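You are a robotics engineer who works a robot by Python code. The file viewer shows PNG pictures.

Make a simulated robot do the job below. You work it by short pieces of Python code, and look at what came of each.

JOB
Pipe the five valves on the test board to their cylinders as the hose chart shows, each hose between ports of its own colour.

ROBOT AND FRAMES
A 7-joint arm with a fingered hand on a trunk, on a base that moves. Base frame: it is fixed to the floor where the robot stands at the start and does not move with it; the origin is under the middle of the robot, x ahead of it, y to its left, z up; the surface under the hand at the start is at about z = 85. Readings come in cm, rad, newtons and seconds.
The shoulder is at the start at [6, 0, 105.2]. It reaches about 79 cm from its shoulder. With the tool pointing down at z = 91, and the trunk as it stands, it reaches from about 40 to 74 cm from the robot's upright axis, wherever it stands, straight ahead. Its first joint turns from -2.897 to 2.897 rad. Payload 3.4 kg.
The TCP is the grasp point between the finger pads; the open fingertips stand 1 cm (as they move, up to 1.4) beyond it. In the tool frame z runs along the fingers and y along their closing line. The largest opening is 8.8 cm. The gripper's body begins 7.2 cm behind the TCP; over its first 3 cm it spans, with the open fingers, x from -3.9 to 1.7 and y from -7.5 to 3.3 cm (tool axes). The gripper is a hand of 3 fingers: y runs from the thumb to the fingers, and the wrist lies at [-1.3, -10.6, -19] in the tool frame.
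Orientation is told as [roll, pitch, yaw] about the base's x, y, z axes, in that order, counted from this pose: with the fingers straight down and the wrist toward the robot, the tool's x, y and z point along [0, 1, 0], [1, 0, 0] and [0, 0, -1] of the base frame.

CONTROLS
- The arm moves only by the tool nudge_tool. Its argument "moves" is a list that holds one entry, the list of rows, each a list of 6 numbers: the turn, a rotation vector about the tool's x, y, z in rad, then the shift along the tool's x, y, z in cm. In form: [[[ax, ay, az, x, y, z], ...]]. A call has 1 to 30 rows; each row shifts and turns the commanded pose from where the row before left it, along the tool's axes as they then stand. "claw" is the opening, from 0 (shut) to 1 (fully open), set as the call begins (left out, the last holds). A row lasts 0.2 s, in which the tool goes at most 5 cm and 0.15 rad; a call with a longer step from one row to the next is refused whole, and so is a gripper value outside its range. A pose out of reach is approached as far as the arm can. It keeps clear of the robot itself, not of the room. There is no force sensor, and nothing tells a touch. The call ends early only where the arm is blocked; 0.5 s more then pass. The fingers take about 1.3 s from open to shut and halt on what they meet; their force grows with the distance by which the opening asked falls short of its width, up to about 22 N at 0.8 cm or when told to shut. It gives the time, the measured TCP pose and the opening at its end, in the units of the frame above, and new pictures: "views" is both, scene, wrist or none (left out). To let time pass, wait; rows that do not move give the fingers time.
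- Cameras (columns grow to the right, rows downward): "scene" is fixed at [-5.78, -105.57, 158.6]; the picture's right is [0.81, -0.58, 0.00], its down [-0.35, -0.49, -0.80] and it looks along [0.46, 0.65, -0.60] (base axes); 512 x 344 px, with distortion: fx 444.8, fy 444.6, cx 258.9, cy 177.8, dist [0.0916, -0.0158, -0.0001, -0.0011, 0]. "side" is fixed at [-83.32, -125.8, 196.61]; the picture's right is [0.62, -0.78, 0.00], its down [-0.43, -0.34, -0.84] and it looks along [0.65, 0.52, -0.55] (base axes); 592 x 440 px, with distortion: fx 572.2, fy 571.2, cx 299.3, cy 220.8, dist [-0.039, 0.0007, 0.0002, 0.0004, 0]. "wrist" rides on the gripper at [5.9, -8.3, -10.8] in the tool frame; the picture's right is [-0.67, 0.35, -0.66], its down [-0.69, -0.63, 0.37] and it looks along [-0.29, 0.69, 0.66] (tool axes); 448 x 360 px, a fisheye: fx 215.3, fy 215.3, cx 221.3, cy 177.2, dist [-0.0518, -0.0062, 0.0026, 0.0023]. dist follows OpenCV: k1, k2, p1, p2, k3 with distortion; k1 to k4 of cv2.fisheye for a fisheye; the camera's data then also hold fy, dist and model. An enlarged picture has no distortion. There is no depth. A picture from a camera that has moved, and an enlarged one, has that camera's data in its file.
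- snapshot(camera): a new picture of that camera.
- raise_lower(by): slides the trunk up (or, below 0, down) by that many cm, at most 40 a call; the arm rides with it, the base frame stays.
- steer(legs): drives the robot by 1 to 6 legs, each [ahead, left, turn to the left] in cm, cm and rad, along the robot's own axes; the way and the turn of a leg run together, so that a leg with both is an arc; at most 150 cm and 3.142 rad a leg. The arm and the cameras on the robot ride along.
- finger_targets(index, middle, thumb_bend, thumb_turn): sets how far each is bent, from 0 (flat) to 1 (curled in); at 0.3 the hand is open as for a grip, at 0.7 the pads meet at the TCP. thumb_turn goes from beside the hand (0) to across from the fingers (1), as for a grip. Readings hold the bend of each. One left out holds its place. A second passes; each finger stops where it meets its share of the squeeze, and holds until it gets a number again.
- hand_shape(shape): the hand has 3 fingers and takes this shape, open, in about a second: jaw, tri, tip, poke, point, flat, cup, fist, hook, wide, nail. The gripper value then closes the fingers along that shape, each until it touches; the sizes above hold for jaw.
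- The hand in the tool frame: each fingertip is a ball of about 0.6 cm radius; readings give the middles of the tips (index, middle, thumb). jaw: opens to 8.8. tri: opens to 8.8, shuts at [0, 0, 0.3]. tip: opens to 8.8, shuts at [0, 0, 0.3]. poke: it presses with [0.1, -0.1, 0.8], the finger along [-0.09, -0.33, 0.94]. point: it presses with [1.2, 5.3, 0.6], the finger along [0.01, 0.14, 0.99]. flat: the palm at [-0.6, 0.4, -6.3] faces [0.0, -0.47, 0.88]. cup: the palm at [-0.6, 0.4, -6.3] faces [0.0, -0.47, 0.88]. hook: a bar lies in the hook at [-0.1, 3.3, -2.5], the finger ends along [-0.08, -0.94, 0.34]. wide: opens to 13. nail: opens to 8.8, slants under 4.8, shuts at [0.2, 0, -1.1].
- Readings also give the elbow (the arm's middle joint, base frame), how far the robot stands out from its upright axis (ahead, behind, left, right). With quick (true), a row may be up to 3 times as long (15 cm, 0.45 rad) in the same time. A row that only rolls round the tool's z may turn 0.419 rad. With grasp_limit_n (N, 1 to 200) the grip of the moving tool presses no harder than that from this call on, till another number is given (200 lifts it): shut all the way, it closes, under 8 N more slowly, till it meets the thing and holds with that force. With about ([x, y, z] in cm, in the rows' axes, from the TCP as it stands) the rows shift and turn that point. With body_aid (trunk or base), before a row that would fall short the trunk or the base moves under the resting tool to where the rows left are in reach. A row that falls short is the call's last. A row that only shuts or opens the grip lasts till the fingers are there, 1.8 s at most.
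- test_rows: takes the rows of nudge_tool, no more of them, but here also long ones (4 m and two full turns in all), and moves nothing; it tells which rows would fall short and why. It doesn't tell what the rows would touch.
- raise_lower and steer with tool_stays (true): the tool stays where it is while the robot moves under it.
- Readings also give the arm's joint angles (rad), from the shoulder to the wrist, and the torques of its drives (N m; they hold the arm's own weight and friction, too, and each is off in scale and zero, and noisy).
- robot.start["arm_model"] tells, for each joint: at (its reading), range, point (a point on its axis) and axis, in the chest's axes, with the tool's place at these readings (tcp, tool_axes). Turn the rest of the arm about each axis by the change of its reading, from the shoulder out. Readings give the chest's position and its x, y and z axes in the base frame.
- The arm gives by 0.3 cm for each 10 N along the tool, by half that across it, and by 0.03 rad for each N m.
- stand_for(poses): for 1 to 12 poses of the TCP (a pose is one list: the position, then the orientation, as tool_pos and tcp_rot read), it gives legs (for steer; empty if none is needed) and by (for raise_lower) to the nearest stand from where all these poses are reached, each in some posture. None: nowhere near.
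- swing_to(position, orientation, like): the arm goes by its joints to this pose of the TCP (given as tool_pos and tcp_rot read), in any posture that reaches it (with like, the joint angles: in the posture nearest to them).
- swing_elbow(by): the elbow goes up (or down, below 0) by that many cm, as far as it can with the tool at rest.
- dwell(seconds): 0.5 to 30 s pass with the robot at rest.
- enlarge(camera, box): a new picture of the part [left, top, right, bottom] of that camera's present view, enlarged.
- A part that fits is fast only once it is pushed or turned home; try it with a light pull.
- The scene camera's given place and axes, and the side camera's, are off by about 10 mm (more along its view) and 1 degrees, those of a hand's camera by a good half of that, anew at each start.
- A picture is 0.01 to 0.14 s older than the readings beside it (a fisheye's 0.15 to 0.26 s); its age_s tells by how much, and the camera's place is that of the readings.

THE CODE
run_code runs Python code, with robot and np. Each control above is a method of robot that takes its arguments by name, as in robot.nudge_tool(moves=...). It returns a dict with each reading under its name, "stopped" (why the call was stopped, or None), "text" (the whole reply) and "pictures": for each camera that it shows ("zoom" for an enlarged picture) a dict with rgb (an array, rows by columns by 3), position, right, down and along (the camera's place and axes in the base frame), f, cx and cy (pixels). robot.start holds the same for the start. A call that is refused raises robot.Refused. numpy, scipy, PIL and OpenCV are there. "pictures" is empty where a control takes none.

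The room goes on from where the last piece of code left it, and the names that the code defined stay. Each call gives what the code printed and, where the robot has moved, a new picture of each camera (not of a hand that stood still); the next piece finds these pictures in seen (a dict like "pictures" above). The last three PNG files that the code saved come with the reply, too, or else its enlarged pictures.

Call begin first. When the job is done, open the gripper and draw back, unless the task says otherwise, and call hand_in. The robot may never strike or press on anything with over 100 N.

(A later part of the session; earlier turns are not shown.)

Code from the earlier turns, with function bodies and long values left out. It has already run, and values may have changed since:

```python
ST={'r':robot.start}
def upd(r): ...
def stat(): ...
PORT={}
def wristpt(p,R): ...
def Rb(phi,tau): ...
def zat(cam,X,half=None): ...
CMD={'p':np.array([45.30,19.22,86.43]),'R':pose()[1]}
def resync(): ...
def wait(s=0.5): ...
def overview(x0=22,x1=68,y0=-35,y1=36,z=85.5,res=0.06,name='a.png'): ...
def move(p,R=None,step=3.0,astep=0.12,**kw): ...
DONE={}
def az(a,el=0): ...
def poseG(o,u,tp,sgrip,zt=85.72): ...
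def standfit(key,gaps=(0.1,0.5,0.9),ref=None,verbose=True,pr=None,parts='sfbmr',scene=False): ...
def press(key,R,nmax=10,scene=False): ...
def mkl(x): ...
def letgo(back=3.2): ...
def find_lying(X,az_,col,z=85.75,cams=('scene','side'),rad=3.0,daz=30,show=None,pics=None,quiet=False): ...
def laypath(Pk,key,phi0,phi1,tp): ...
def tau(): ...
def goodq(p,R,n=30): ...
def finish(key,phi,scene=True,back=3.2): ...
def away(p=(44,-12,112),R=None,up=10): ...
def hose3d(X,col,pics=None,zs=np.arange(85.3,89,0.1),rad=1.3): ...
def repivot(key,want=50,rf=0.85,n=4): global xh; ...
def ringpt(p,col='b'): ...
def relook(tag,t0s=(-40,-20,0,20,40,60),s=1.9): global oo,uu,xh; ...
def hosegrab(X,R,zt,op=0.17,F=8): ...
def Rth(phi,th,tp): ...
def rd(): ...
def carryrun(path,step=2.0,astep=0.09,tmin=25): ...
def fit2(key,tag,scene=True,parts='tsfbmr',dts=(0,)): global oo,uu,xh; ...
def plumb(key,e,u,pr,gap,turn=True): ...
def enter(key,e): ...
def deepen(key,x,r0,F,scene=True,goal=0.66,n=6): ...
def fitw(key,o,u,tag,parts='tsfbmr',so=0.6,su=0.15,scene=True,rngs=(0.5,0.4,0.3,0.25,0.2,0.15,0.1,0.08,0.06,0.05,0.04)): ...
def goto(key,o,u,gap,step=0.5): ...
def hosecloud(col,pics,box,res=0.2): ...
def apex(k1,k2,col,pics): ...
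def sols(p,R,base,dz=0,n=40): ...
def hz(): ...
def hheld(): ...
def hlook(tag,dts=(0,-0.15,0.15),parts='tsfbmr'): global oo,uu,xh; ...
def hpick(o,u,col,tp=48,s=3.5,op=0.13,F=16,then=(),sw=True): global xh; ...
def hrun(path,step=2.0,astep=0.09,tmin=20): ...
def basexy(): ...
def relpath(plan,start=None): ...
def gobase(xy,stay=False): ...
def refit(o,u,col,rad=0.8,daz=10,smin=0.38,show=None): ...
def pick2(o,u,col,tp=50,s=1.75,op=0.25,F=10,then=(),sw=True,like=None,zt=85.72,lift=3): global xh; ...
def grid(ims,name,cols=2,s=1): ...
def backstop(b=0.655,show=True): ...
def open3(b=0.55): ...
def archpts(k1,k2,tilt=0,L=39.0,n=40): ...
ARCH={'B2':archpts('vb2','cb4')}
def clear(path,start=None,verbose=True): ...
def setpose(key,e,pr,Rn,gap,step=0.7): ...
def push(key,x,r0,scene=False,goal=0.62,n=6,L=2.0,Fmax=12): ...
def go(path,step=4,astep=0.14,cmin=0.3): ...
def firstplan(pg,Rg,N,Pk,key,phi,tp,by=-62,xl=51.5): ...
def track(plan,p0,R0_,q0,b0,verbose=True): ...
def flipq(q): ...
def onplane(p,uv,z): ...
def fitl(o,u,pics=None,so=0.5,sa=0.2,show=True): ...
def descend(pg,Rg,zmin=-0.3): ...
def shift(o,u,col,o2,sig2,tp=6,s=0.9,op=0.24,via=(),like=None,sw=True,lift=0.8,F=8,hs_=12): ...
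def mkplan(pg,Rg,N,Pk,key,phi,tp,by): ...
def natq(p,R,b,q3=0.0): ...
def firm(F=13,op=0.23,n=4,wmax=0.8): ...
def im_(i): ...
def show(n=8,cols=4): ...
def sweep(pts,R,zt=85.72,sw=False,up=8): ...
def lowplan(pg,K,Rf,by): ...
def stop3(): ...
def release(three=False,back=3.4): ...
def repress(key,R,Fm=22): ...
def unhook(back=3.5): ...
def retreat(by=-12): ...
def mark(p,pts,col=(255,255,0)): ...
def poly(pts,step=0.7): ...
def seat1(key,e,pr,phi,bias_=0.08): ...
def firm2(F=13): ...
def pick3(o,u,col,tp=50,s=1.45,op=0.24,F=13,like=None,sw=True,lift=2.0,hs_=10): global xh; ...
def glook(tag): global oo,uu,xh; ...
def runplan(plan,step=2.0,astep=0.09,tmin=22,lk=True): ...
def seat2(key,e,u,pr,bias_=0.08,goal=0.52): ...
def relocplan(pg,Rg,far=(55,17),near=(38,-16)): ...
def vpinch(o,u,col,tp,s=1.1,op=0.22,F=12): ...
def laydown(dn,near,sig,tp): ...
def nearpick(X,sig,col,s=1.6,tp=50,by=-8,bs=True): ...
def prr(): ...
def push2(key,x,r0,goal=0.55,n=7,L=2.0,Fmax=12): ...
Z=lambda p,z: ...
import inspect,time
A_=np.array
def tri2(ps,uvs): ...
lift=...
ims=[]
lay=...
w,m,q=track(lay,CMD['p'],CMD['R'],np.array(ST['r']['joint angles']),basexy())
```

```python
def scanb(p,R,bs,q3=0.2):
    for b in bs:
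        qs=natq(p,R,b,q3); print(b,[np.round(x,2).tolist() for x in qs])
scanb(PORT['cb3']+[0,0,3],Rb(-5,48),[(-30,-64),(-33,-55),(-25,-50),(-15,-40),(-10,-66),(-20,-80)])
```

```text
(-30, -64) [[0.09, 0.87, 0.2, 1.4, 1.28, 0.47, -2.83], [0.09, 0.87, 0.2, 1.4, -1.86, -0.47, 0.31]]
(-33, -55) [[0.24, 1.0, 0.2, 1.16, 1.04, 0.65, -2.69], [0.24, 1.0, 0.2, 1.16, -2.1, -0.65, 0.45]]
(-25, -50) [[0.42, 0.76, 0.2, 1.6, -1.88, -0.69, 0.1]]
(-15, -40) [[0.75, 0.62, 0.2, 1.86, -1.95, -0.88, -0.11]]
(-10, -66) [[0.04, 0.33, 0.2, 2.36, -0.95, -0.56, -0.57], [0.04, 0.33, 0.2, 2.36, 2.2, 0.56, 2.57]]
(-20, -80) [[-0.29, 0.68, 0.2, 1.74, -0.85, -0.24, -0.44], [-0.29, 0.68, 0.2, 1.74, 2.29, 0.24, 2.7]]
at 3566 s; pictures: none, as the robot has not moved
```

```python
ims=[]
lay=[(A_([37,-13,134.]),Rb(5,49)),(A_([36.5,-14,125.]),Rb(5,48)),(None,(-22,-32)),(A_([36.5,-23,118.]),Rb(3,48)),(A_([36,-36,109.]),Rb(0,48)),(None,(-32,-56)),(A_([36,-47,101.]),Rb(-5,48)),(A_([36.5,-52.3,97.]),Rb(-5,48))]
w,m,q=track(lay+[(PORT['cb3']+[0,0,2],Rb(-5,48))],CMD['p'],CMD['R'],np.array(ST['r']['joint angles']),basexy())
if w<0.03:
    for k,s_ in enumerate(lay):
        if not runplan([s_],step=2.0,astep=0.1,lk=False): print('stop',k); break
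        if k==0: wait(2)
        if s_[0] is not None and k in (3,4,6,7):
            wait(); sc=glook('w%d'%k); ims.append(zat('scene',np.array([38,-30,98.]),90))
            if tau()<30 or sc<0.28: print('pivot'); break
    stat(); show()
```

```text
0 e 0.000 [ 0.28  0.04  0.04  1.24  0.84  1.46 -2.08]
1 e 0.000 [ 0.3  -0.06  0.02  1.66  0.91  1.28 -2.36]
2 e 0.000 [-0.01  0.32  0.21  1.19  0.64  0.98 -1.92]
3 e 0.000 [ 0.2   0.27  0.19  1.49  0.86  0.94 -2.29]
4 e 0.000 [ 0.44  0.4   0.12  1.61  1.02  1.   -2.69]
5 e 0.000 [-0.13  0.75  0.11  1.06  0.76  0.68 -2.09]
6 e 0.000 [ 0.15  0.77  0.24  1.3   0.95  0.58 -2.48]
7 e 0.000 [ 0.27  0.88  0.26  1.26  0.99  0.62 -2.63]
8 e 0.000 [ 0.29  0.99  0.29  1.24  1.02  0.58 -2.74]
base [-22.03, -31.7, -0.014] None
w3 h,s [-0.34  1.57] tau,psi [43.  1.] sc 0.47 w 0.21
w4 h,s [-0.35  1.56] tau,psi [43.  1.] sc 0.53 w 0.21
base [-31.83, -55.9, -0.007] None
w6 h,s [-0.44  1.57] tau,psi [40.  1.] sc 0.51 w 0.21
w7 h,s [-0.4   1.58] tau,psi [40.  3.] sc 0.45 w 0.21
t 3593.9 p [36.55, -52.18, 96.97] rot [-0.737, -0.003, 1.485] w 0.21 q [0.307, 0.888, 0.318, 1.264, 0.932, 0.602, -2.608] el [-4.7, -62.02, 125.01] base [-31.83, -55.89, -0.007] tr [-58.5, 0.5]
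at 3594 s; pictures: scene, wrist, side, a.png
```

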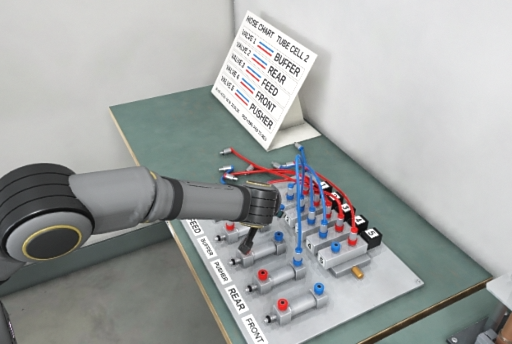

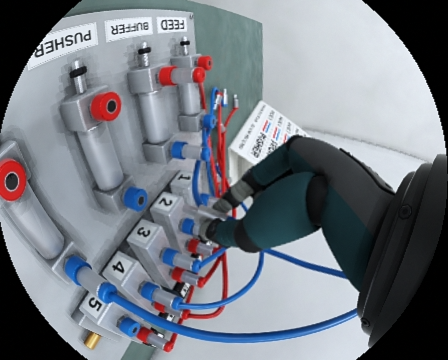

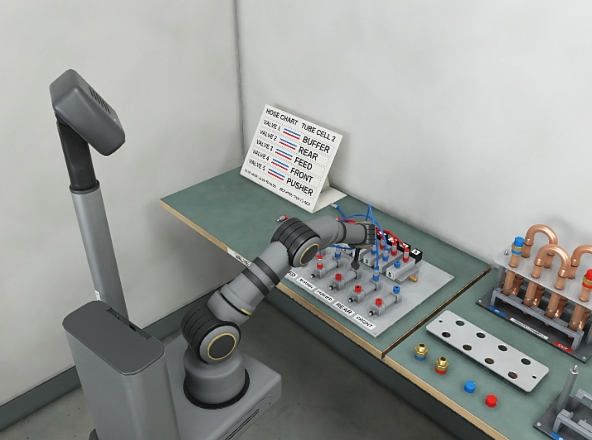

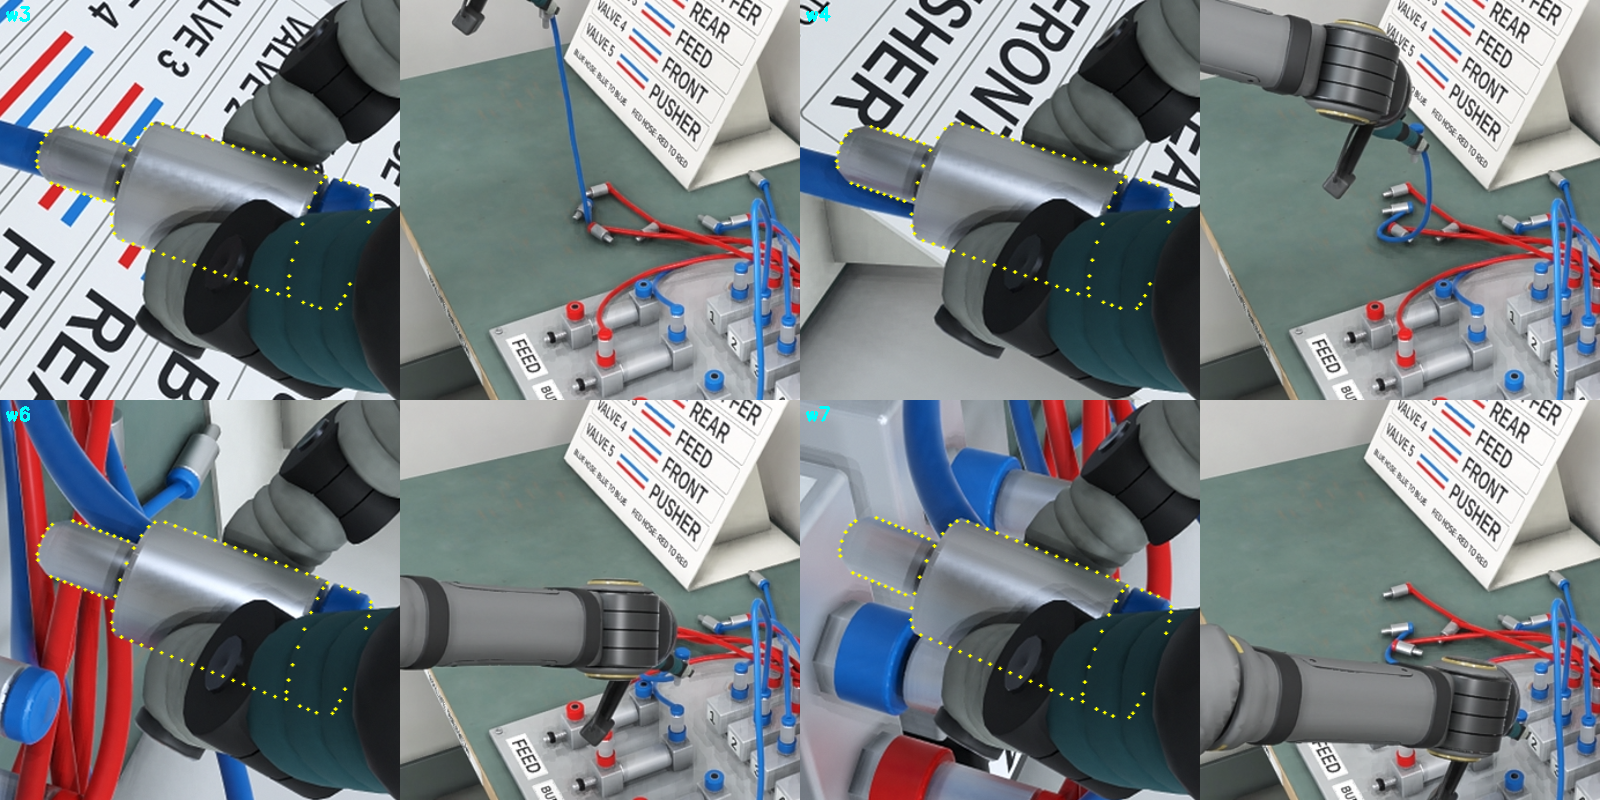

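```python
ims=[]
move([36.6,-52.4,95.8],Rb(-5,42),step=1.0); wait()
e,u,pr=fit2('cb3','over',scene=False)
x=seat1('cb3',e,pr,-5); print(x); stat(); show()
```

```text
over h,s [-0.43  1.59] tau 40 sc 0.46 0.00 wrist tip [0.45 0.35 2.55] both [0.45 0.35 2.55] axis [-0.03  0.06 -1.  ] n 4
  b h,s [-0.38  1.57] tau 41 sc 0.45 0.00 wrist tip [ 0.01 -0.12  0.83] both [ 0.01 -0.12  0.83] axis [ 0.02  0.02 -1.  ] n 4
  enter [(-0.05, 0.3), (-0.2, -0.1), (-0.35, 3.0)]
  cb3 gap 0.96 lean(deg) x -4.1 y -0.3 off [-0.01  0.01] score 0.37 n 2
  cb3 gap 0.88 lean(deg) x -3.3 y 0.7 off [-0.01  0.02] score 0.34 n 2
   F [1.  0.1 3.8] 0.19 [ 1.07 -0.96]
  cb3 gap 0.82 lean(deg) x -3.1 y 1.1 off [-0.01  0.03] score 0.37 n 2
   F [-1.1 -0.6  6. ] 0.27 [ 0.97 -0.96]
  cb3 gap 0.61 lean(deg) x -2.3 y -0.1 off [-0.    0.01] score 0.33 n 2
   F [ 0.9 -0.2  5. ] 0.27 [ 0.97 -0.95]
  cb3 gap 0.55 lean(deg) x -0.9 y 0.6 off [0.01 0.01] score 0.32 n 2
   F [0.  0.  7.3] 0.27 [ 0.97 -1.06]
[ 0.55 -0.02  0.01  0.01  0.01]
t 3606.1 p [36.13, -52.56, 92.45] rot [-0.882, 0.0, 1.484] w 0.27 q [0.7, 1.176, 0.911, 1.401, 0.436, 0.25, -2.684] el [-5.34, -70.06, 119.31] base [-31.83, -55.89, -0.007] tr [-58.5, 0.5]
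at 3606 s; pictures: scene, wrist, side, a.png
```

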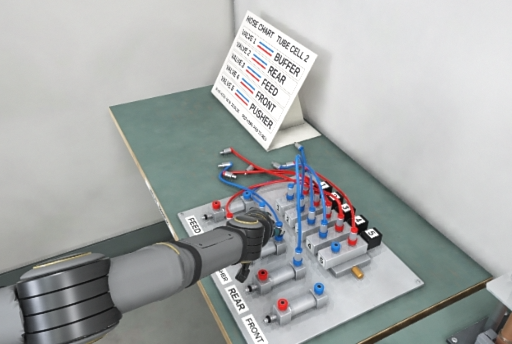

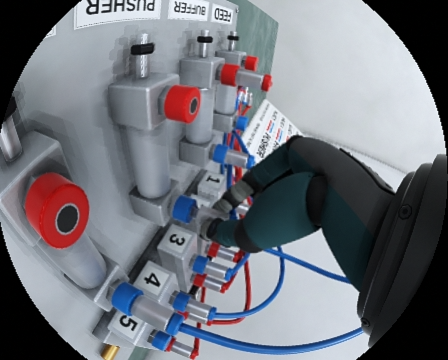

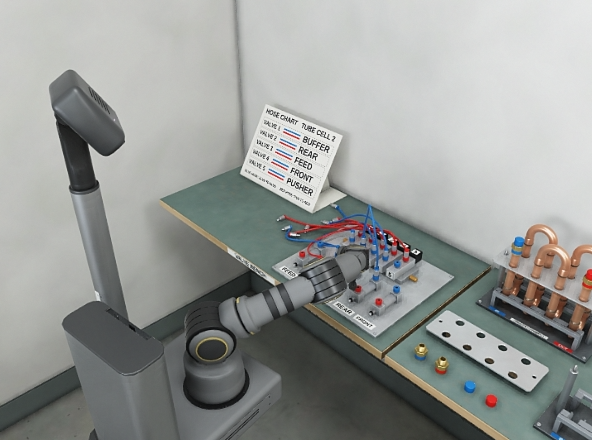

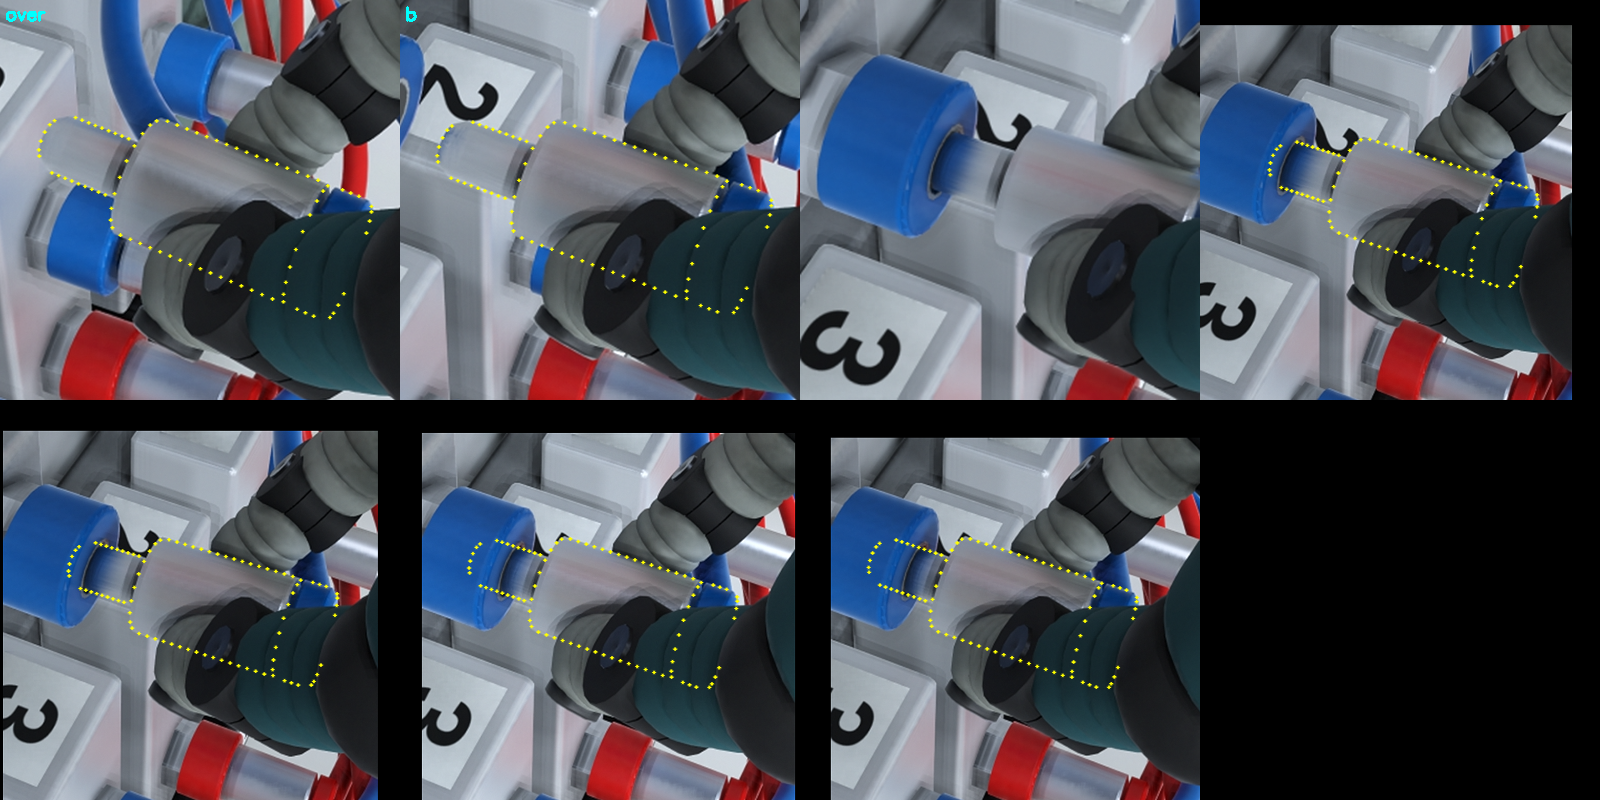

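```python
ims=[]
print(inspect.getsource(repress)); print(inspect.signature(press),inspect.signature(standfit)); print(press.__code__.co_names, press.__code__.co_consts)
release(False)
x,im=standfit('cb3',[0.55],scene=False); ims.append(im); stat(); show()
```

```text
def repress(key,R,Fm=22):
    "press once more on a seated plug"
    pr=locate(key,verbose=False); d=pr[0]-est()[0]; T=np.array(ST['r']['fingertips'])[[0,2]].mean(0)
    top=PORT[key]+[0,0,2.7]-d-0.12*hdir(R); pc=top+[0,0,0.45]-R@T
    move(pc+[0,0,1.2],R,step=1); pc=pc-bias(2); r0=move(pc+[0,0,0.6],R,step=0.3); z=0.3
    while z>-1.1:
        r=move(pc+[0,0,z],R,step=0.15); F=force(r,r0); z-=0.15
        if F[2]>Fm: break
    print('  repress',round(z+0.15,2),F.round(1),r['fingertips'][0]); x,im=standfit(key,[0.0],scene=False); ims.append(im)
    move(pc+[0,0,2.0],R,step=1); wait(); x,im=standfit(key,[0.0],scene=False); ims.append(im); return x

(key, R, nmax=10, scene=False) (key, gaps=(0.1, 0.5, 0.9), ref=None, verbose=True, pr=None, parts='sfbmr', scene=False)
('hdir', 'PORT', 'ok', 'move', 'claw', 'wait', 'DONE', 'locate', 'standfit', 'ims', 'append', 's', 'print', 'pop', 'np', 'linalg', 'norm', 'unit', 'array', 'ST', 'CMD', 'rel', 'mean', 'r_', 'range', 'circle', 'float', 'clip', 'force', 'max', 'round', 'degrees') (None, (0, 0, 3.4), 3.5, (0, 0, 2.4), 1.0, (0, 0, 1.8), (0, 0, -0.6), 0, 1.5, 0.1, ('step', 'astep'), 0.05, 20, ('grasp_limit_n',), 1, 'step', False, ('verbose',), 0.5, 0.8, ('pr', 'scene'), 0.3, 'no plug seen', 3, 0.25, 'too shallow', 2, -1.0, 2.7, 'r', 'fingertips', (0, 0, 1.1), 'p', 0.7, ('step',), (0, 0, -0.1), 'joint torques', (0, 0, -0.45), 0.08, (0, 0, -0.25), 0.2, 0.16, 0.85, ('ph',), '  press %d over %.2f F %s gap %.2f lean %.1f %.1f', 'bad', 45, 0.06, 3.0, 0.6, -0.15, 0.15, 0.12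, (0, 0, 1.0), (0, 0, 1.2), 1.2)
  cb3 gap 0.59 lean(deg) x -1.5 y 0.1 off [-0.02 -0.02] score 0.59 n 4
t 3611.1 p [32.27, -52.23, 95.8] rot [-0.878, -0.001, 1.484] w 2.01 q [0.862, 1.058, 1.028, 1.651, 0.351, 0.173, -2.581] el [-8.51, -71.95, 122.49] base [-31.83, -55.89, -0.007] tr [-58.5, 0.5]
at 3611 s; pictures: scene, wrist, side, a.png
```

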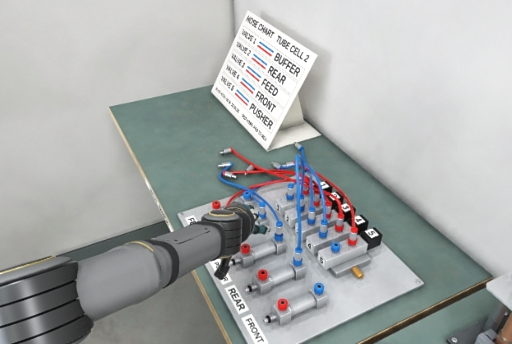

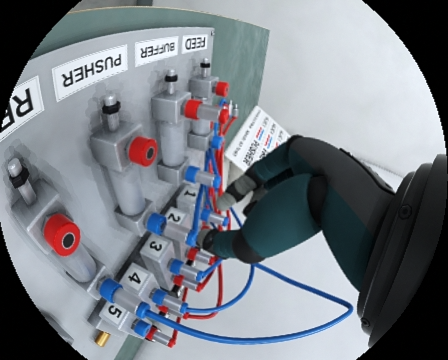

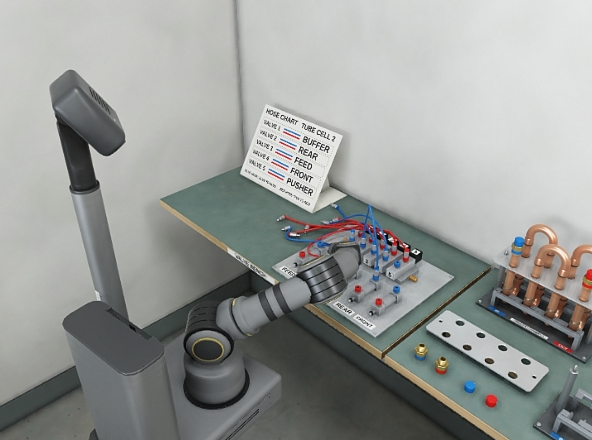

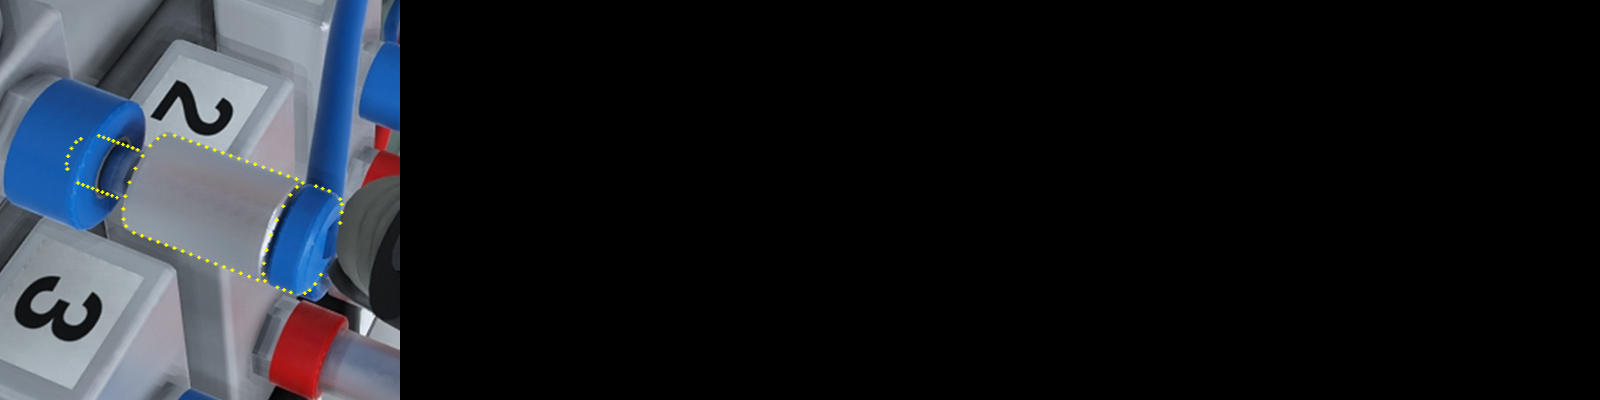

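```python
ims=[]
move(CMD['p']+[0,0,0.8],Rb(-3,50),step=1); upd(robot.swing_elbow(by=2.5)); resync(); stat()
x=press('cb3',Rb(-3,50)); print(x); unhook(); wait()
x,im=standfit('cb3',[0.0],scene=False); ims.append(im); stat(); show()
```

```text
t 3612.9 p [32.18, -52.27, 96.5] rot [-0.697, -0.002, 1.522] w 2.01 q [0.466, 0.805, 0.476, 1.48, 0.867, 0.562, -2.653] el [-6.9, -64.5, 126.84] base [-31.83, -55.89, -0.007] tr [-58.5, 0.5]
  cb3 gap 0.60 lean(deg) x -0.5 y 0.2 off [-0.03 -0.04] score 0.66 n 4
  press 0 over 0.58 F [ 1.  0. 12.] gap 0.53 lean 1.4 -1.8 [0.11, 0.8, 0.35]
  press 1 over 0.73 F [ 3.  2. 14.] gap 0.43 lean 0.9 -1.4 [0.05, 0.75, 0.26]
  press 2 over 0.66 F [ 2.  0. 13.] gap 0.24 lean -0.2 -0.4 [0.05, 0.75, 0.26]
  press 3 over 0.68 F [ 2.  1. 15.] gap 0.07 lean 0.0 0.4 [0.05, 0.75, 0.26]
  press 4 over 0.79 F [ 1.  0. 16.] gap 0.02 lean -1.2 -0.4 [0.05, 0.75, 0.26]
  press 5 over 0.84 F [ 1. -1. 19.] gap 0.01 lean -1.4 -0.2 [0.05, 0.75, 0.26]
  cb3 gap 0.01 lean(deg) x -1.0 y 0.3 off [-0.04 -0.04] score 0.60 n 4
[ 0.01 -0.02  0.   -0.04 -0.04]
  cb3 gap 0.01 lean(deg) x -0.4 y 0.9 off [-0.05 -0.04] score 0.55 n 4
t 3635.3 p [32.84, -53.09, 95.87] rot [-0.702, 0.002, 1.516] w 1.91 q [0.457, 0.829, 0.457, 1.442, 0.862, 0.572, -2.653] el [-6.48, -64.72, 126.2] base [-31.83, -55.89, -0.007] tr [-58.5, 0.5]
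at 3635 s; pictures: scene, wrist, side, a.png
```

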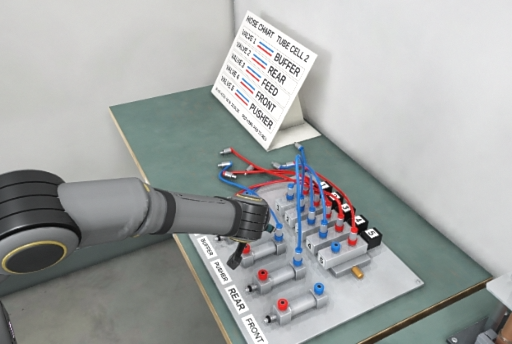

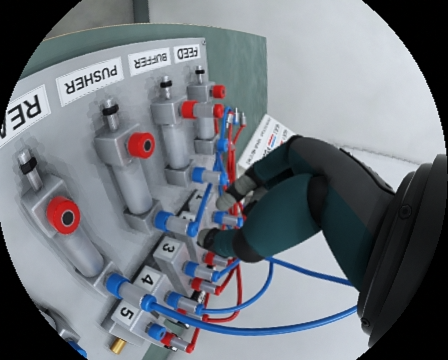

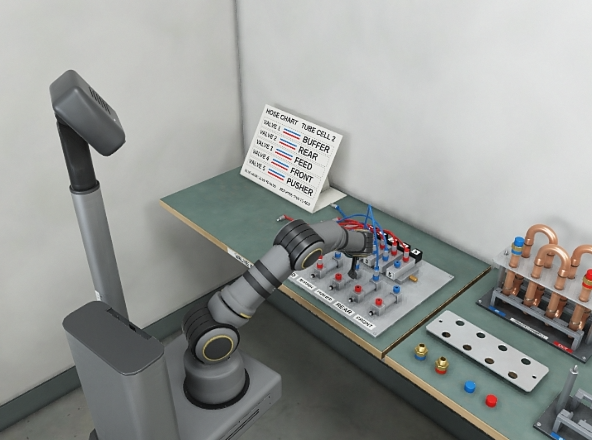

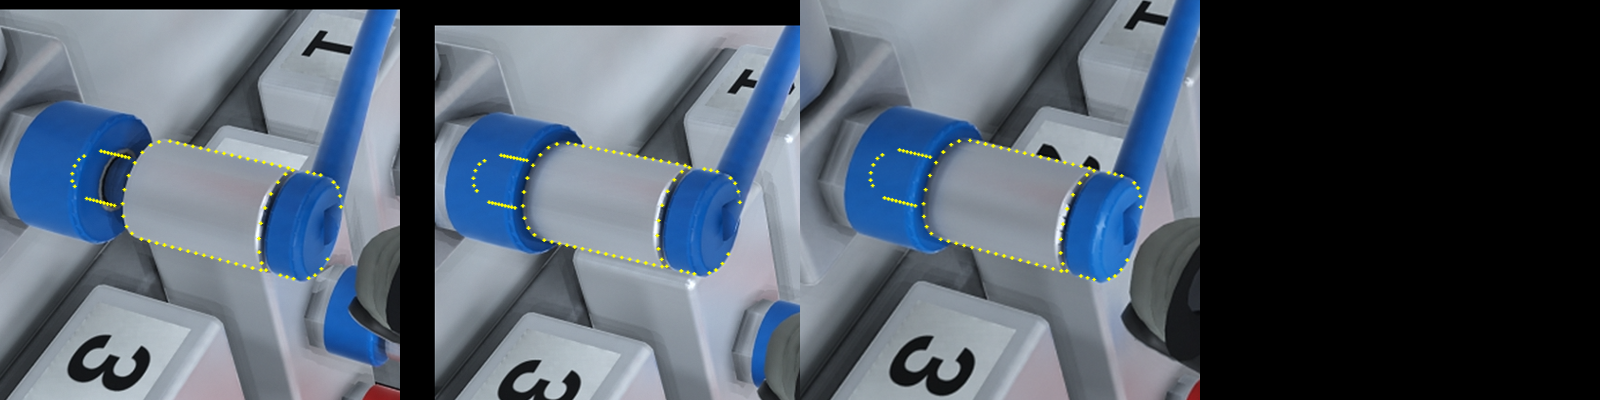

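```python
ims=[]
print(DONE)
print(go([(A_([28,-50,103.]),Rb(-3,52)),(A_([26,-38,110.]),Rb(0,62))]))
runplan([(None,(-22,-30)),(A_([30,-8,110.]),Rb(5,80))],step=4,astep=0.14,lk=False); gobase((-10,-14),True); stat()
overview(25,70,-45,0,res=0.045)
```

```text
{'vb1': 1, 'cb2': 1, 'vr1': 1, 'cr2': 1, 'vb2': 1, 'cb4': 1, 'vr2': 1, 'vr3': 1, 'vr4': 1, 'vb3': 1, 'vr5': 1, 'vb4': 1, 'cb3': 1}
True
base [-22.02, -29.92, -0.009] None
base [-10.44, -14.28, -0.008] None
t 3650.6 p [29.87, -8.0, 110.12] rot [-0.174, 0.002, 1.658] w 1.91 q [0.442, -0.007, 0.312, 1.948, 0.7, 1.281, -2.086] el [-0.84, -14.94, 137.25] base [-10.44, -14.28, -0.008] tr [-58.4, 0.6]
at 3651 s; pictures: scene, wrist, side, a.png
```

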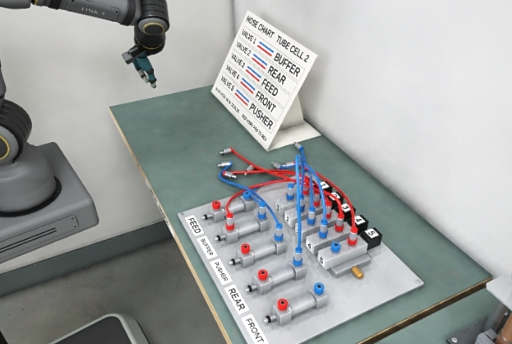

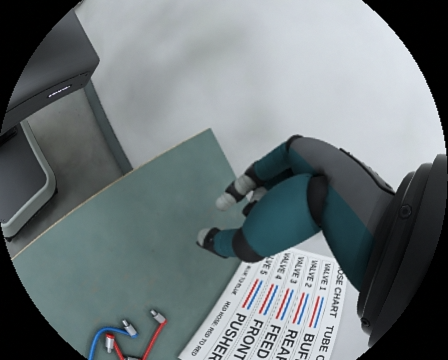

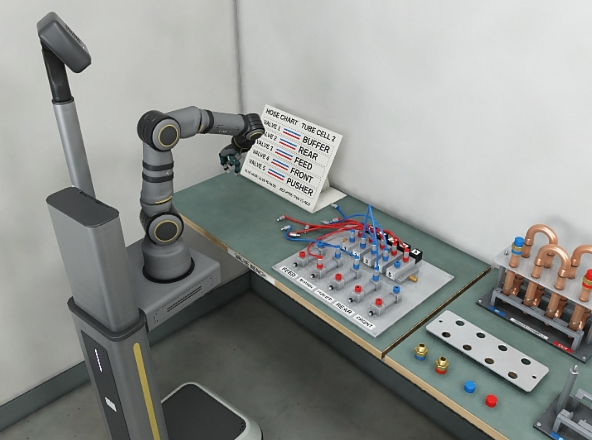

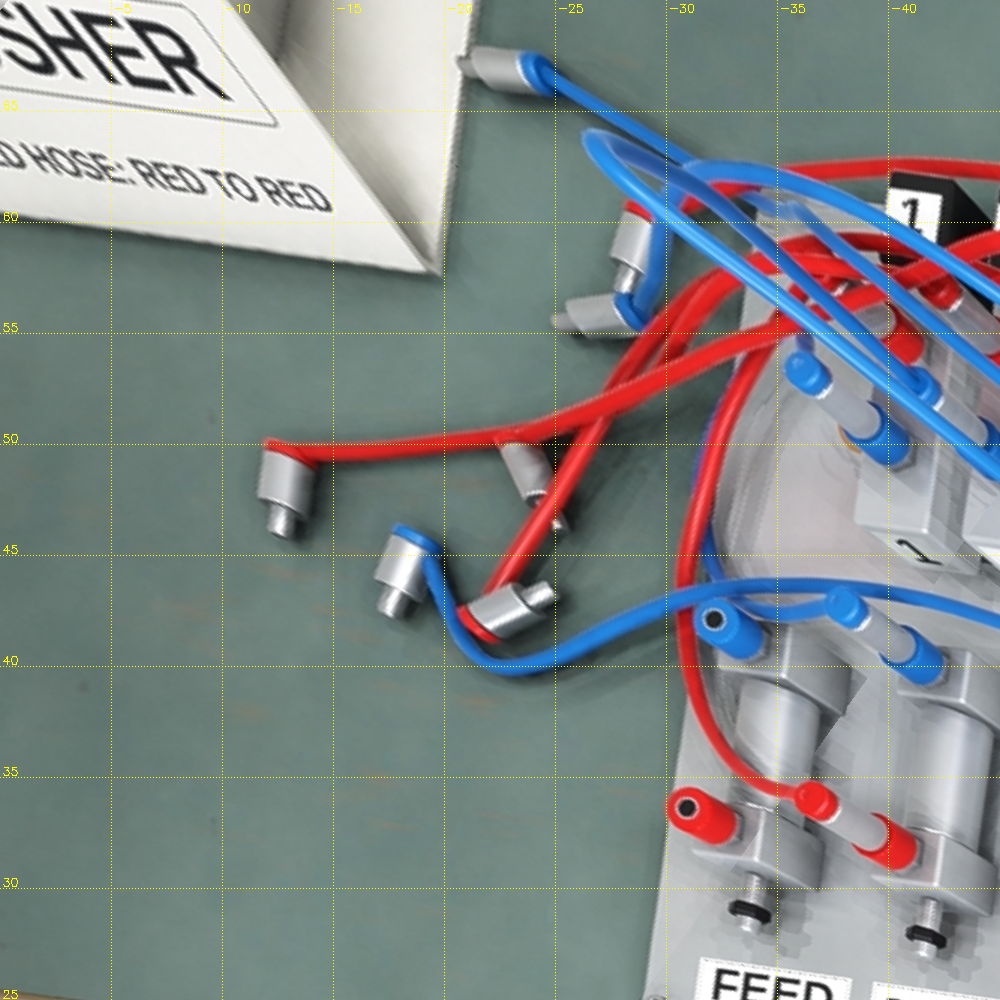

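```python
ims=[]
X=A_([44.3,-18.1,85.75]); o,u=find_lying(X,165,'b',rad=1.2,daz=14,pics=[zat('scene',X),zat('side',X)],show=ims)
show()
```

```text
plug [ 43.24 -18.18  85.75] az 158.6 scores 3.4 0.36
at 3651 s; pictures: a.png
```

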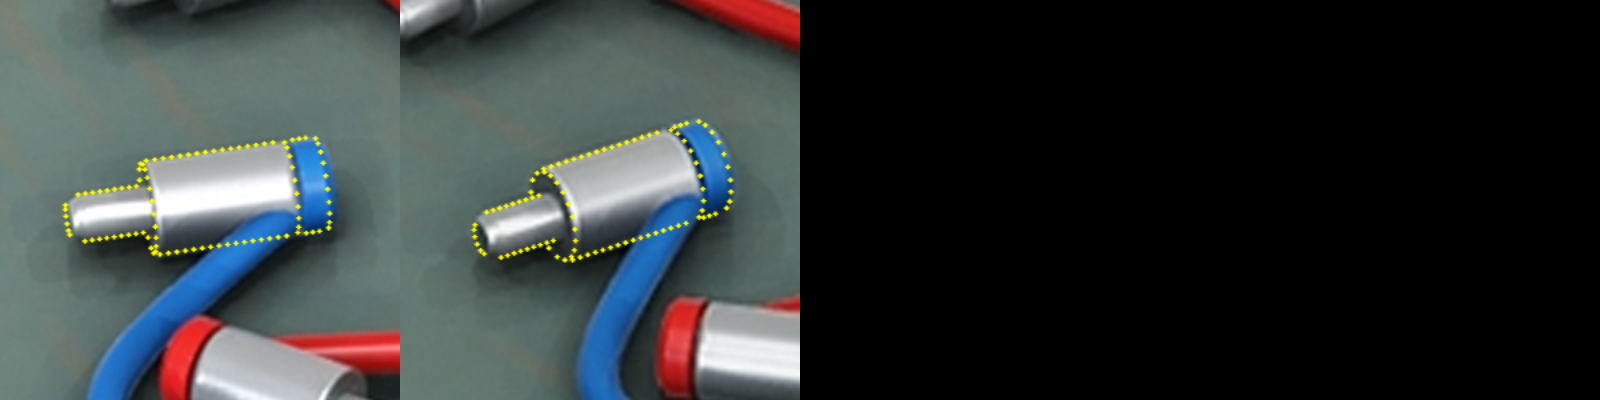

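```python
ims=[]
pg,Rg=poseG(o,u,6,0.35)
runplan([(None,(-10,-26))]); print(go([(pg+[0,0,10],Rg)])); stat()
r_=shift(o,u,'b',A_([37.0,-17.0]),150,tp=6,s=0.35,op=0.22,via=[(41.5,-17.0,145)],sw=False); print(r_)
ims.append(zat('scene',A_([40,-22,87.]),40)); stat(); show()
```

```text
base [-9.93, -25.65, -0.005] None
True
t 3655.3 p [43.74, -18.34, 95.95] rot [0.11, 0.001, 1.2] w 1.91 q [0.269, 0.705, 0.278, 1.471, 0.579, 0.963, -1.567] el [15.17, -29.98, 128.76] base [-9.93, -25.64, -0.005] tr [-58.4, 0.6]
  refit [ 43.13 -18.27] az 158.7 sc 0.55
  touch [(0.22, 5.3), (0.14, 6.9)] tips [86.12 86.33]
  w 0.42
  refit [ 37.7  -17.43] az 118.0 sc 0.02
(array([ 37.  , -17.  ,  85.75]), array([-0.87,  0.5 ,  0.  ]))
t 3670.5 p [37.3, -17.28, 94.13] rot [0.112, 0.0, 1.044] w 2.39 q [0.408, 0.499, 0.414, 1.908, 0.712, 0.681, -1.62] el [10.58, -30.87, 132.34] base [-9.93, -25.64, -0.005] tr [-58.4, 0.6]
at 3671 s; pictures: scene, wrist, side, a.png
```

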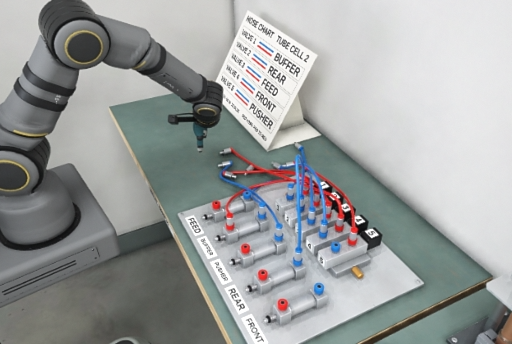

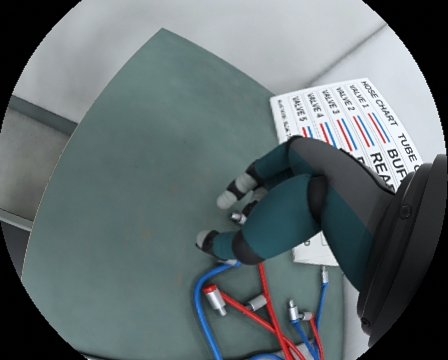

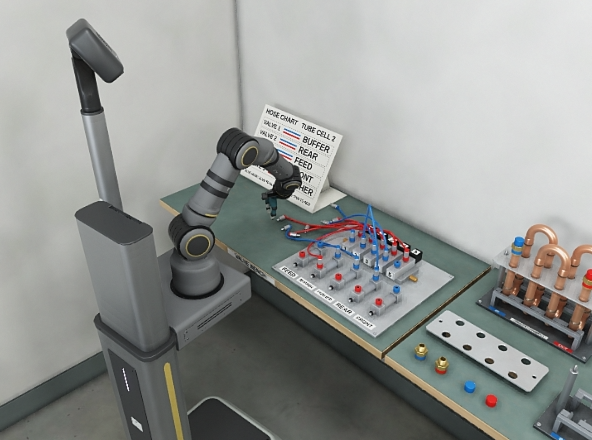

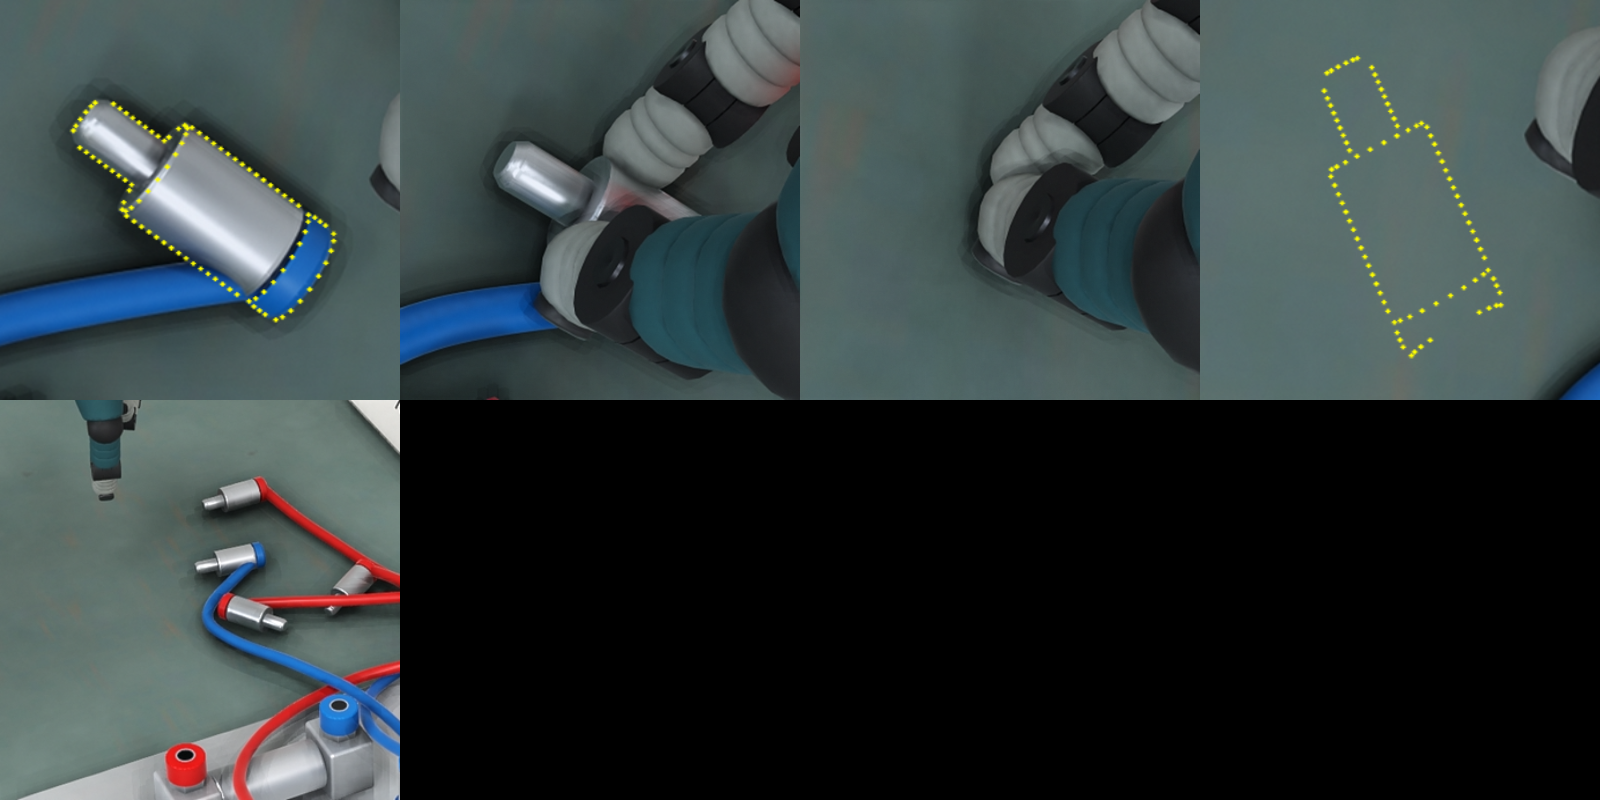

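```python
ims=[]
o,u=A_([43.13,-18.27,85.75]),az(158.7)
r_=shift(o,u,'b',A_([37.2,-17.0]),148,tp=6,s=-0.6,op=0.19,via=[(42.5,-17.2,135,0.4),(40,-16.8,140,0.4)],sw=False,lift=0.4); print(r_)
ims.append(zat('scene',A_([40,-22,87.]),40)); stat(); show()
```

```text
refit [ 43.01 -18.2 ] az 165.5 sc 0.59
  touch [(0.14, 3.3), (0.06, 4.8)] tips [85.88 86.05]
  w 0.02
  refit [ 37.27 -17.07] az 151.7 sc 0.62
(array([ 37.27, -17.07,  85.75]), array([-0.88,  0.47,  0.  ]))
t 3688.9 p [36.71, -16.8, 94.03] rot [0.105, 0.002, 1.008] w 2.43 q [0.456, 0.478, 0.478, 1.958, 0.707, 0.621, -1.588] el [10.05, -31.06, 132.8] base [-9.93, -25.64, -0.005] tr [-58.4, 0.6]
at 3689 s; pictures: scene, wrist, side, a.png
```

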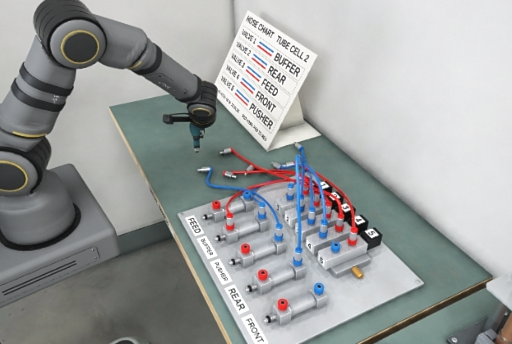

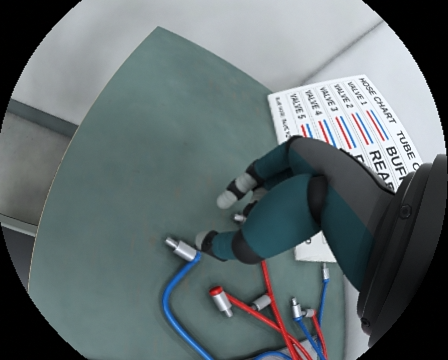

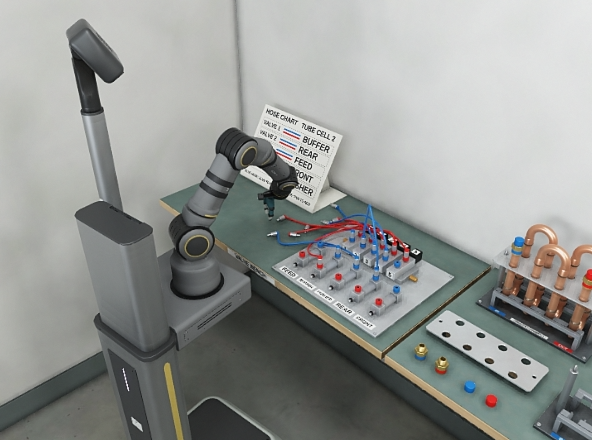

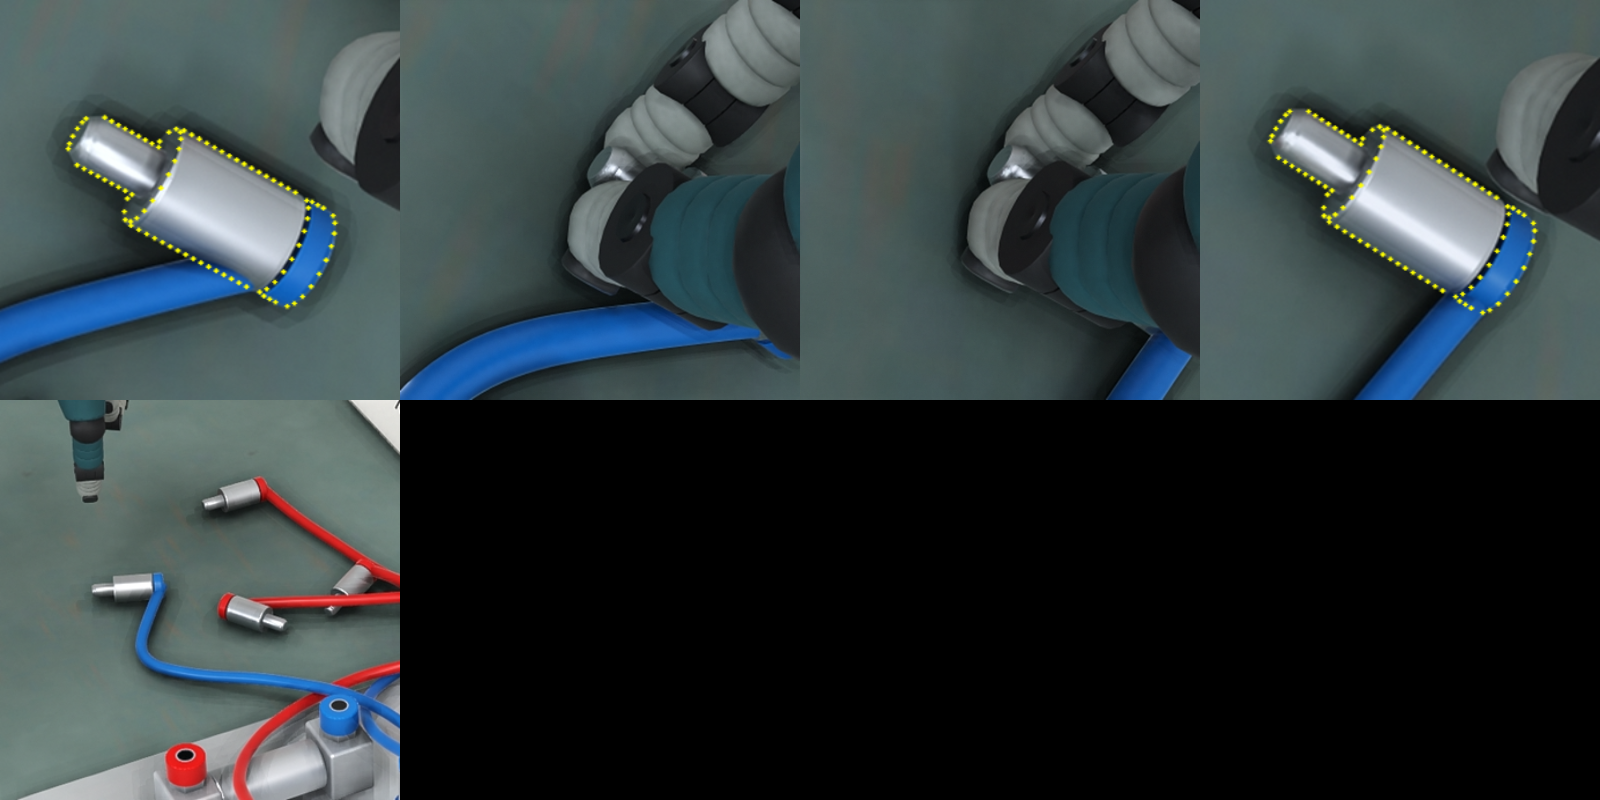

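```python
ims=[]
o,u=r_
pg,Rg=poseG(o,u,47,1.3,85.70); print(np.round(wristpt(pg,Rg),1))
ARCH['B5p']=poly([(36.7,-52.5,93),(40.5,-42,91),(40,-33,89),(35,-25,85.6)])
ARCH['V1']=poly([(49.8,-44.5,94.5),(50,-36,92),(44,-31,88),(35,-34,90),(30,-43.7,93)])
runplan([(None,(-5,-30))])
w,m,q=track([(pg+[0,0,9],Rg),(pg,Rg)],CMD['p'],CMD['R'],np.array(ST['r']['joint angles']),basexy()); clear([(pg+[0,0,9],Rg),(pg,Rg)])
if w<0.02:
    print(pick3(o,u,'b',tp=47,s=1.3,op=0.23,sw=False,lift=2)); print(glook('re')); stat(); show()
```

```text
[ 46.7 -34.1  97.9]
base [-4.87, -30.18, -0.007] None
0 e 0.000 [ 0.39  0.86  0.42  1.55  0.64  1.25 -1.2 ]
1 e 0.000 [ 0.36  1.1   0.38  1.45  0.61  1.16 -1.31]
clear [(0, 9.2, 'wrist', 'B4'), (1, 1.9, 'wrist', 'V1')]
  refit [ 37.29 -17.07] az 152.0 sc 0.62
  touch [(0.14, 2.5), (0.06, 3.3)] tips [85.86 86.05]
  light 1.38 firm 1.11 [[0.12, 1.15, 0.25], [-0.06, -0.78, 0.16]]
lift h,s [-0.33  1.59] tau,psi [51. -8.] sc 0.41 w 1.1 axis [-0.94  0.35 -0.06]
True
re h,s [-0.32  1.59] tau,psi [51. -8.] sc 0.40 w 1.1
0.4041081657788985
t 3704.9 p [38.85, -17.82, 87.93] rot [0.822, 0.0, 1.078] w 1.1 q [0.372, 1.049, 0.398, 1.473, 0.611, 1.175, -1.279] el [24.19, -37.78, 121.35] base [-4.88, -30.17, -0.007] tr [-58.3, 0.7]
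at 3705 s; pictures: scene, wrist, side, a.png
```

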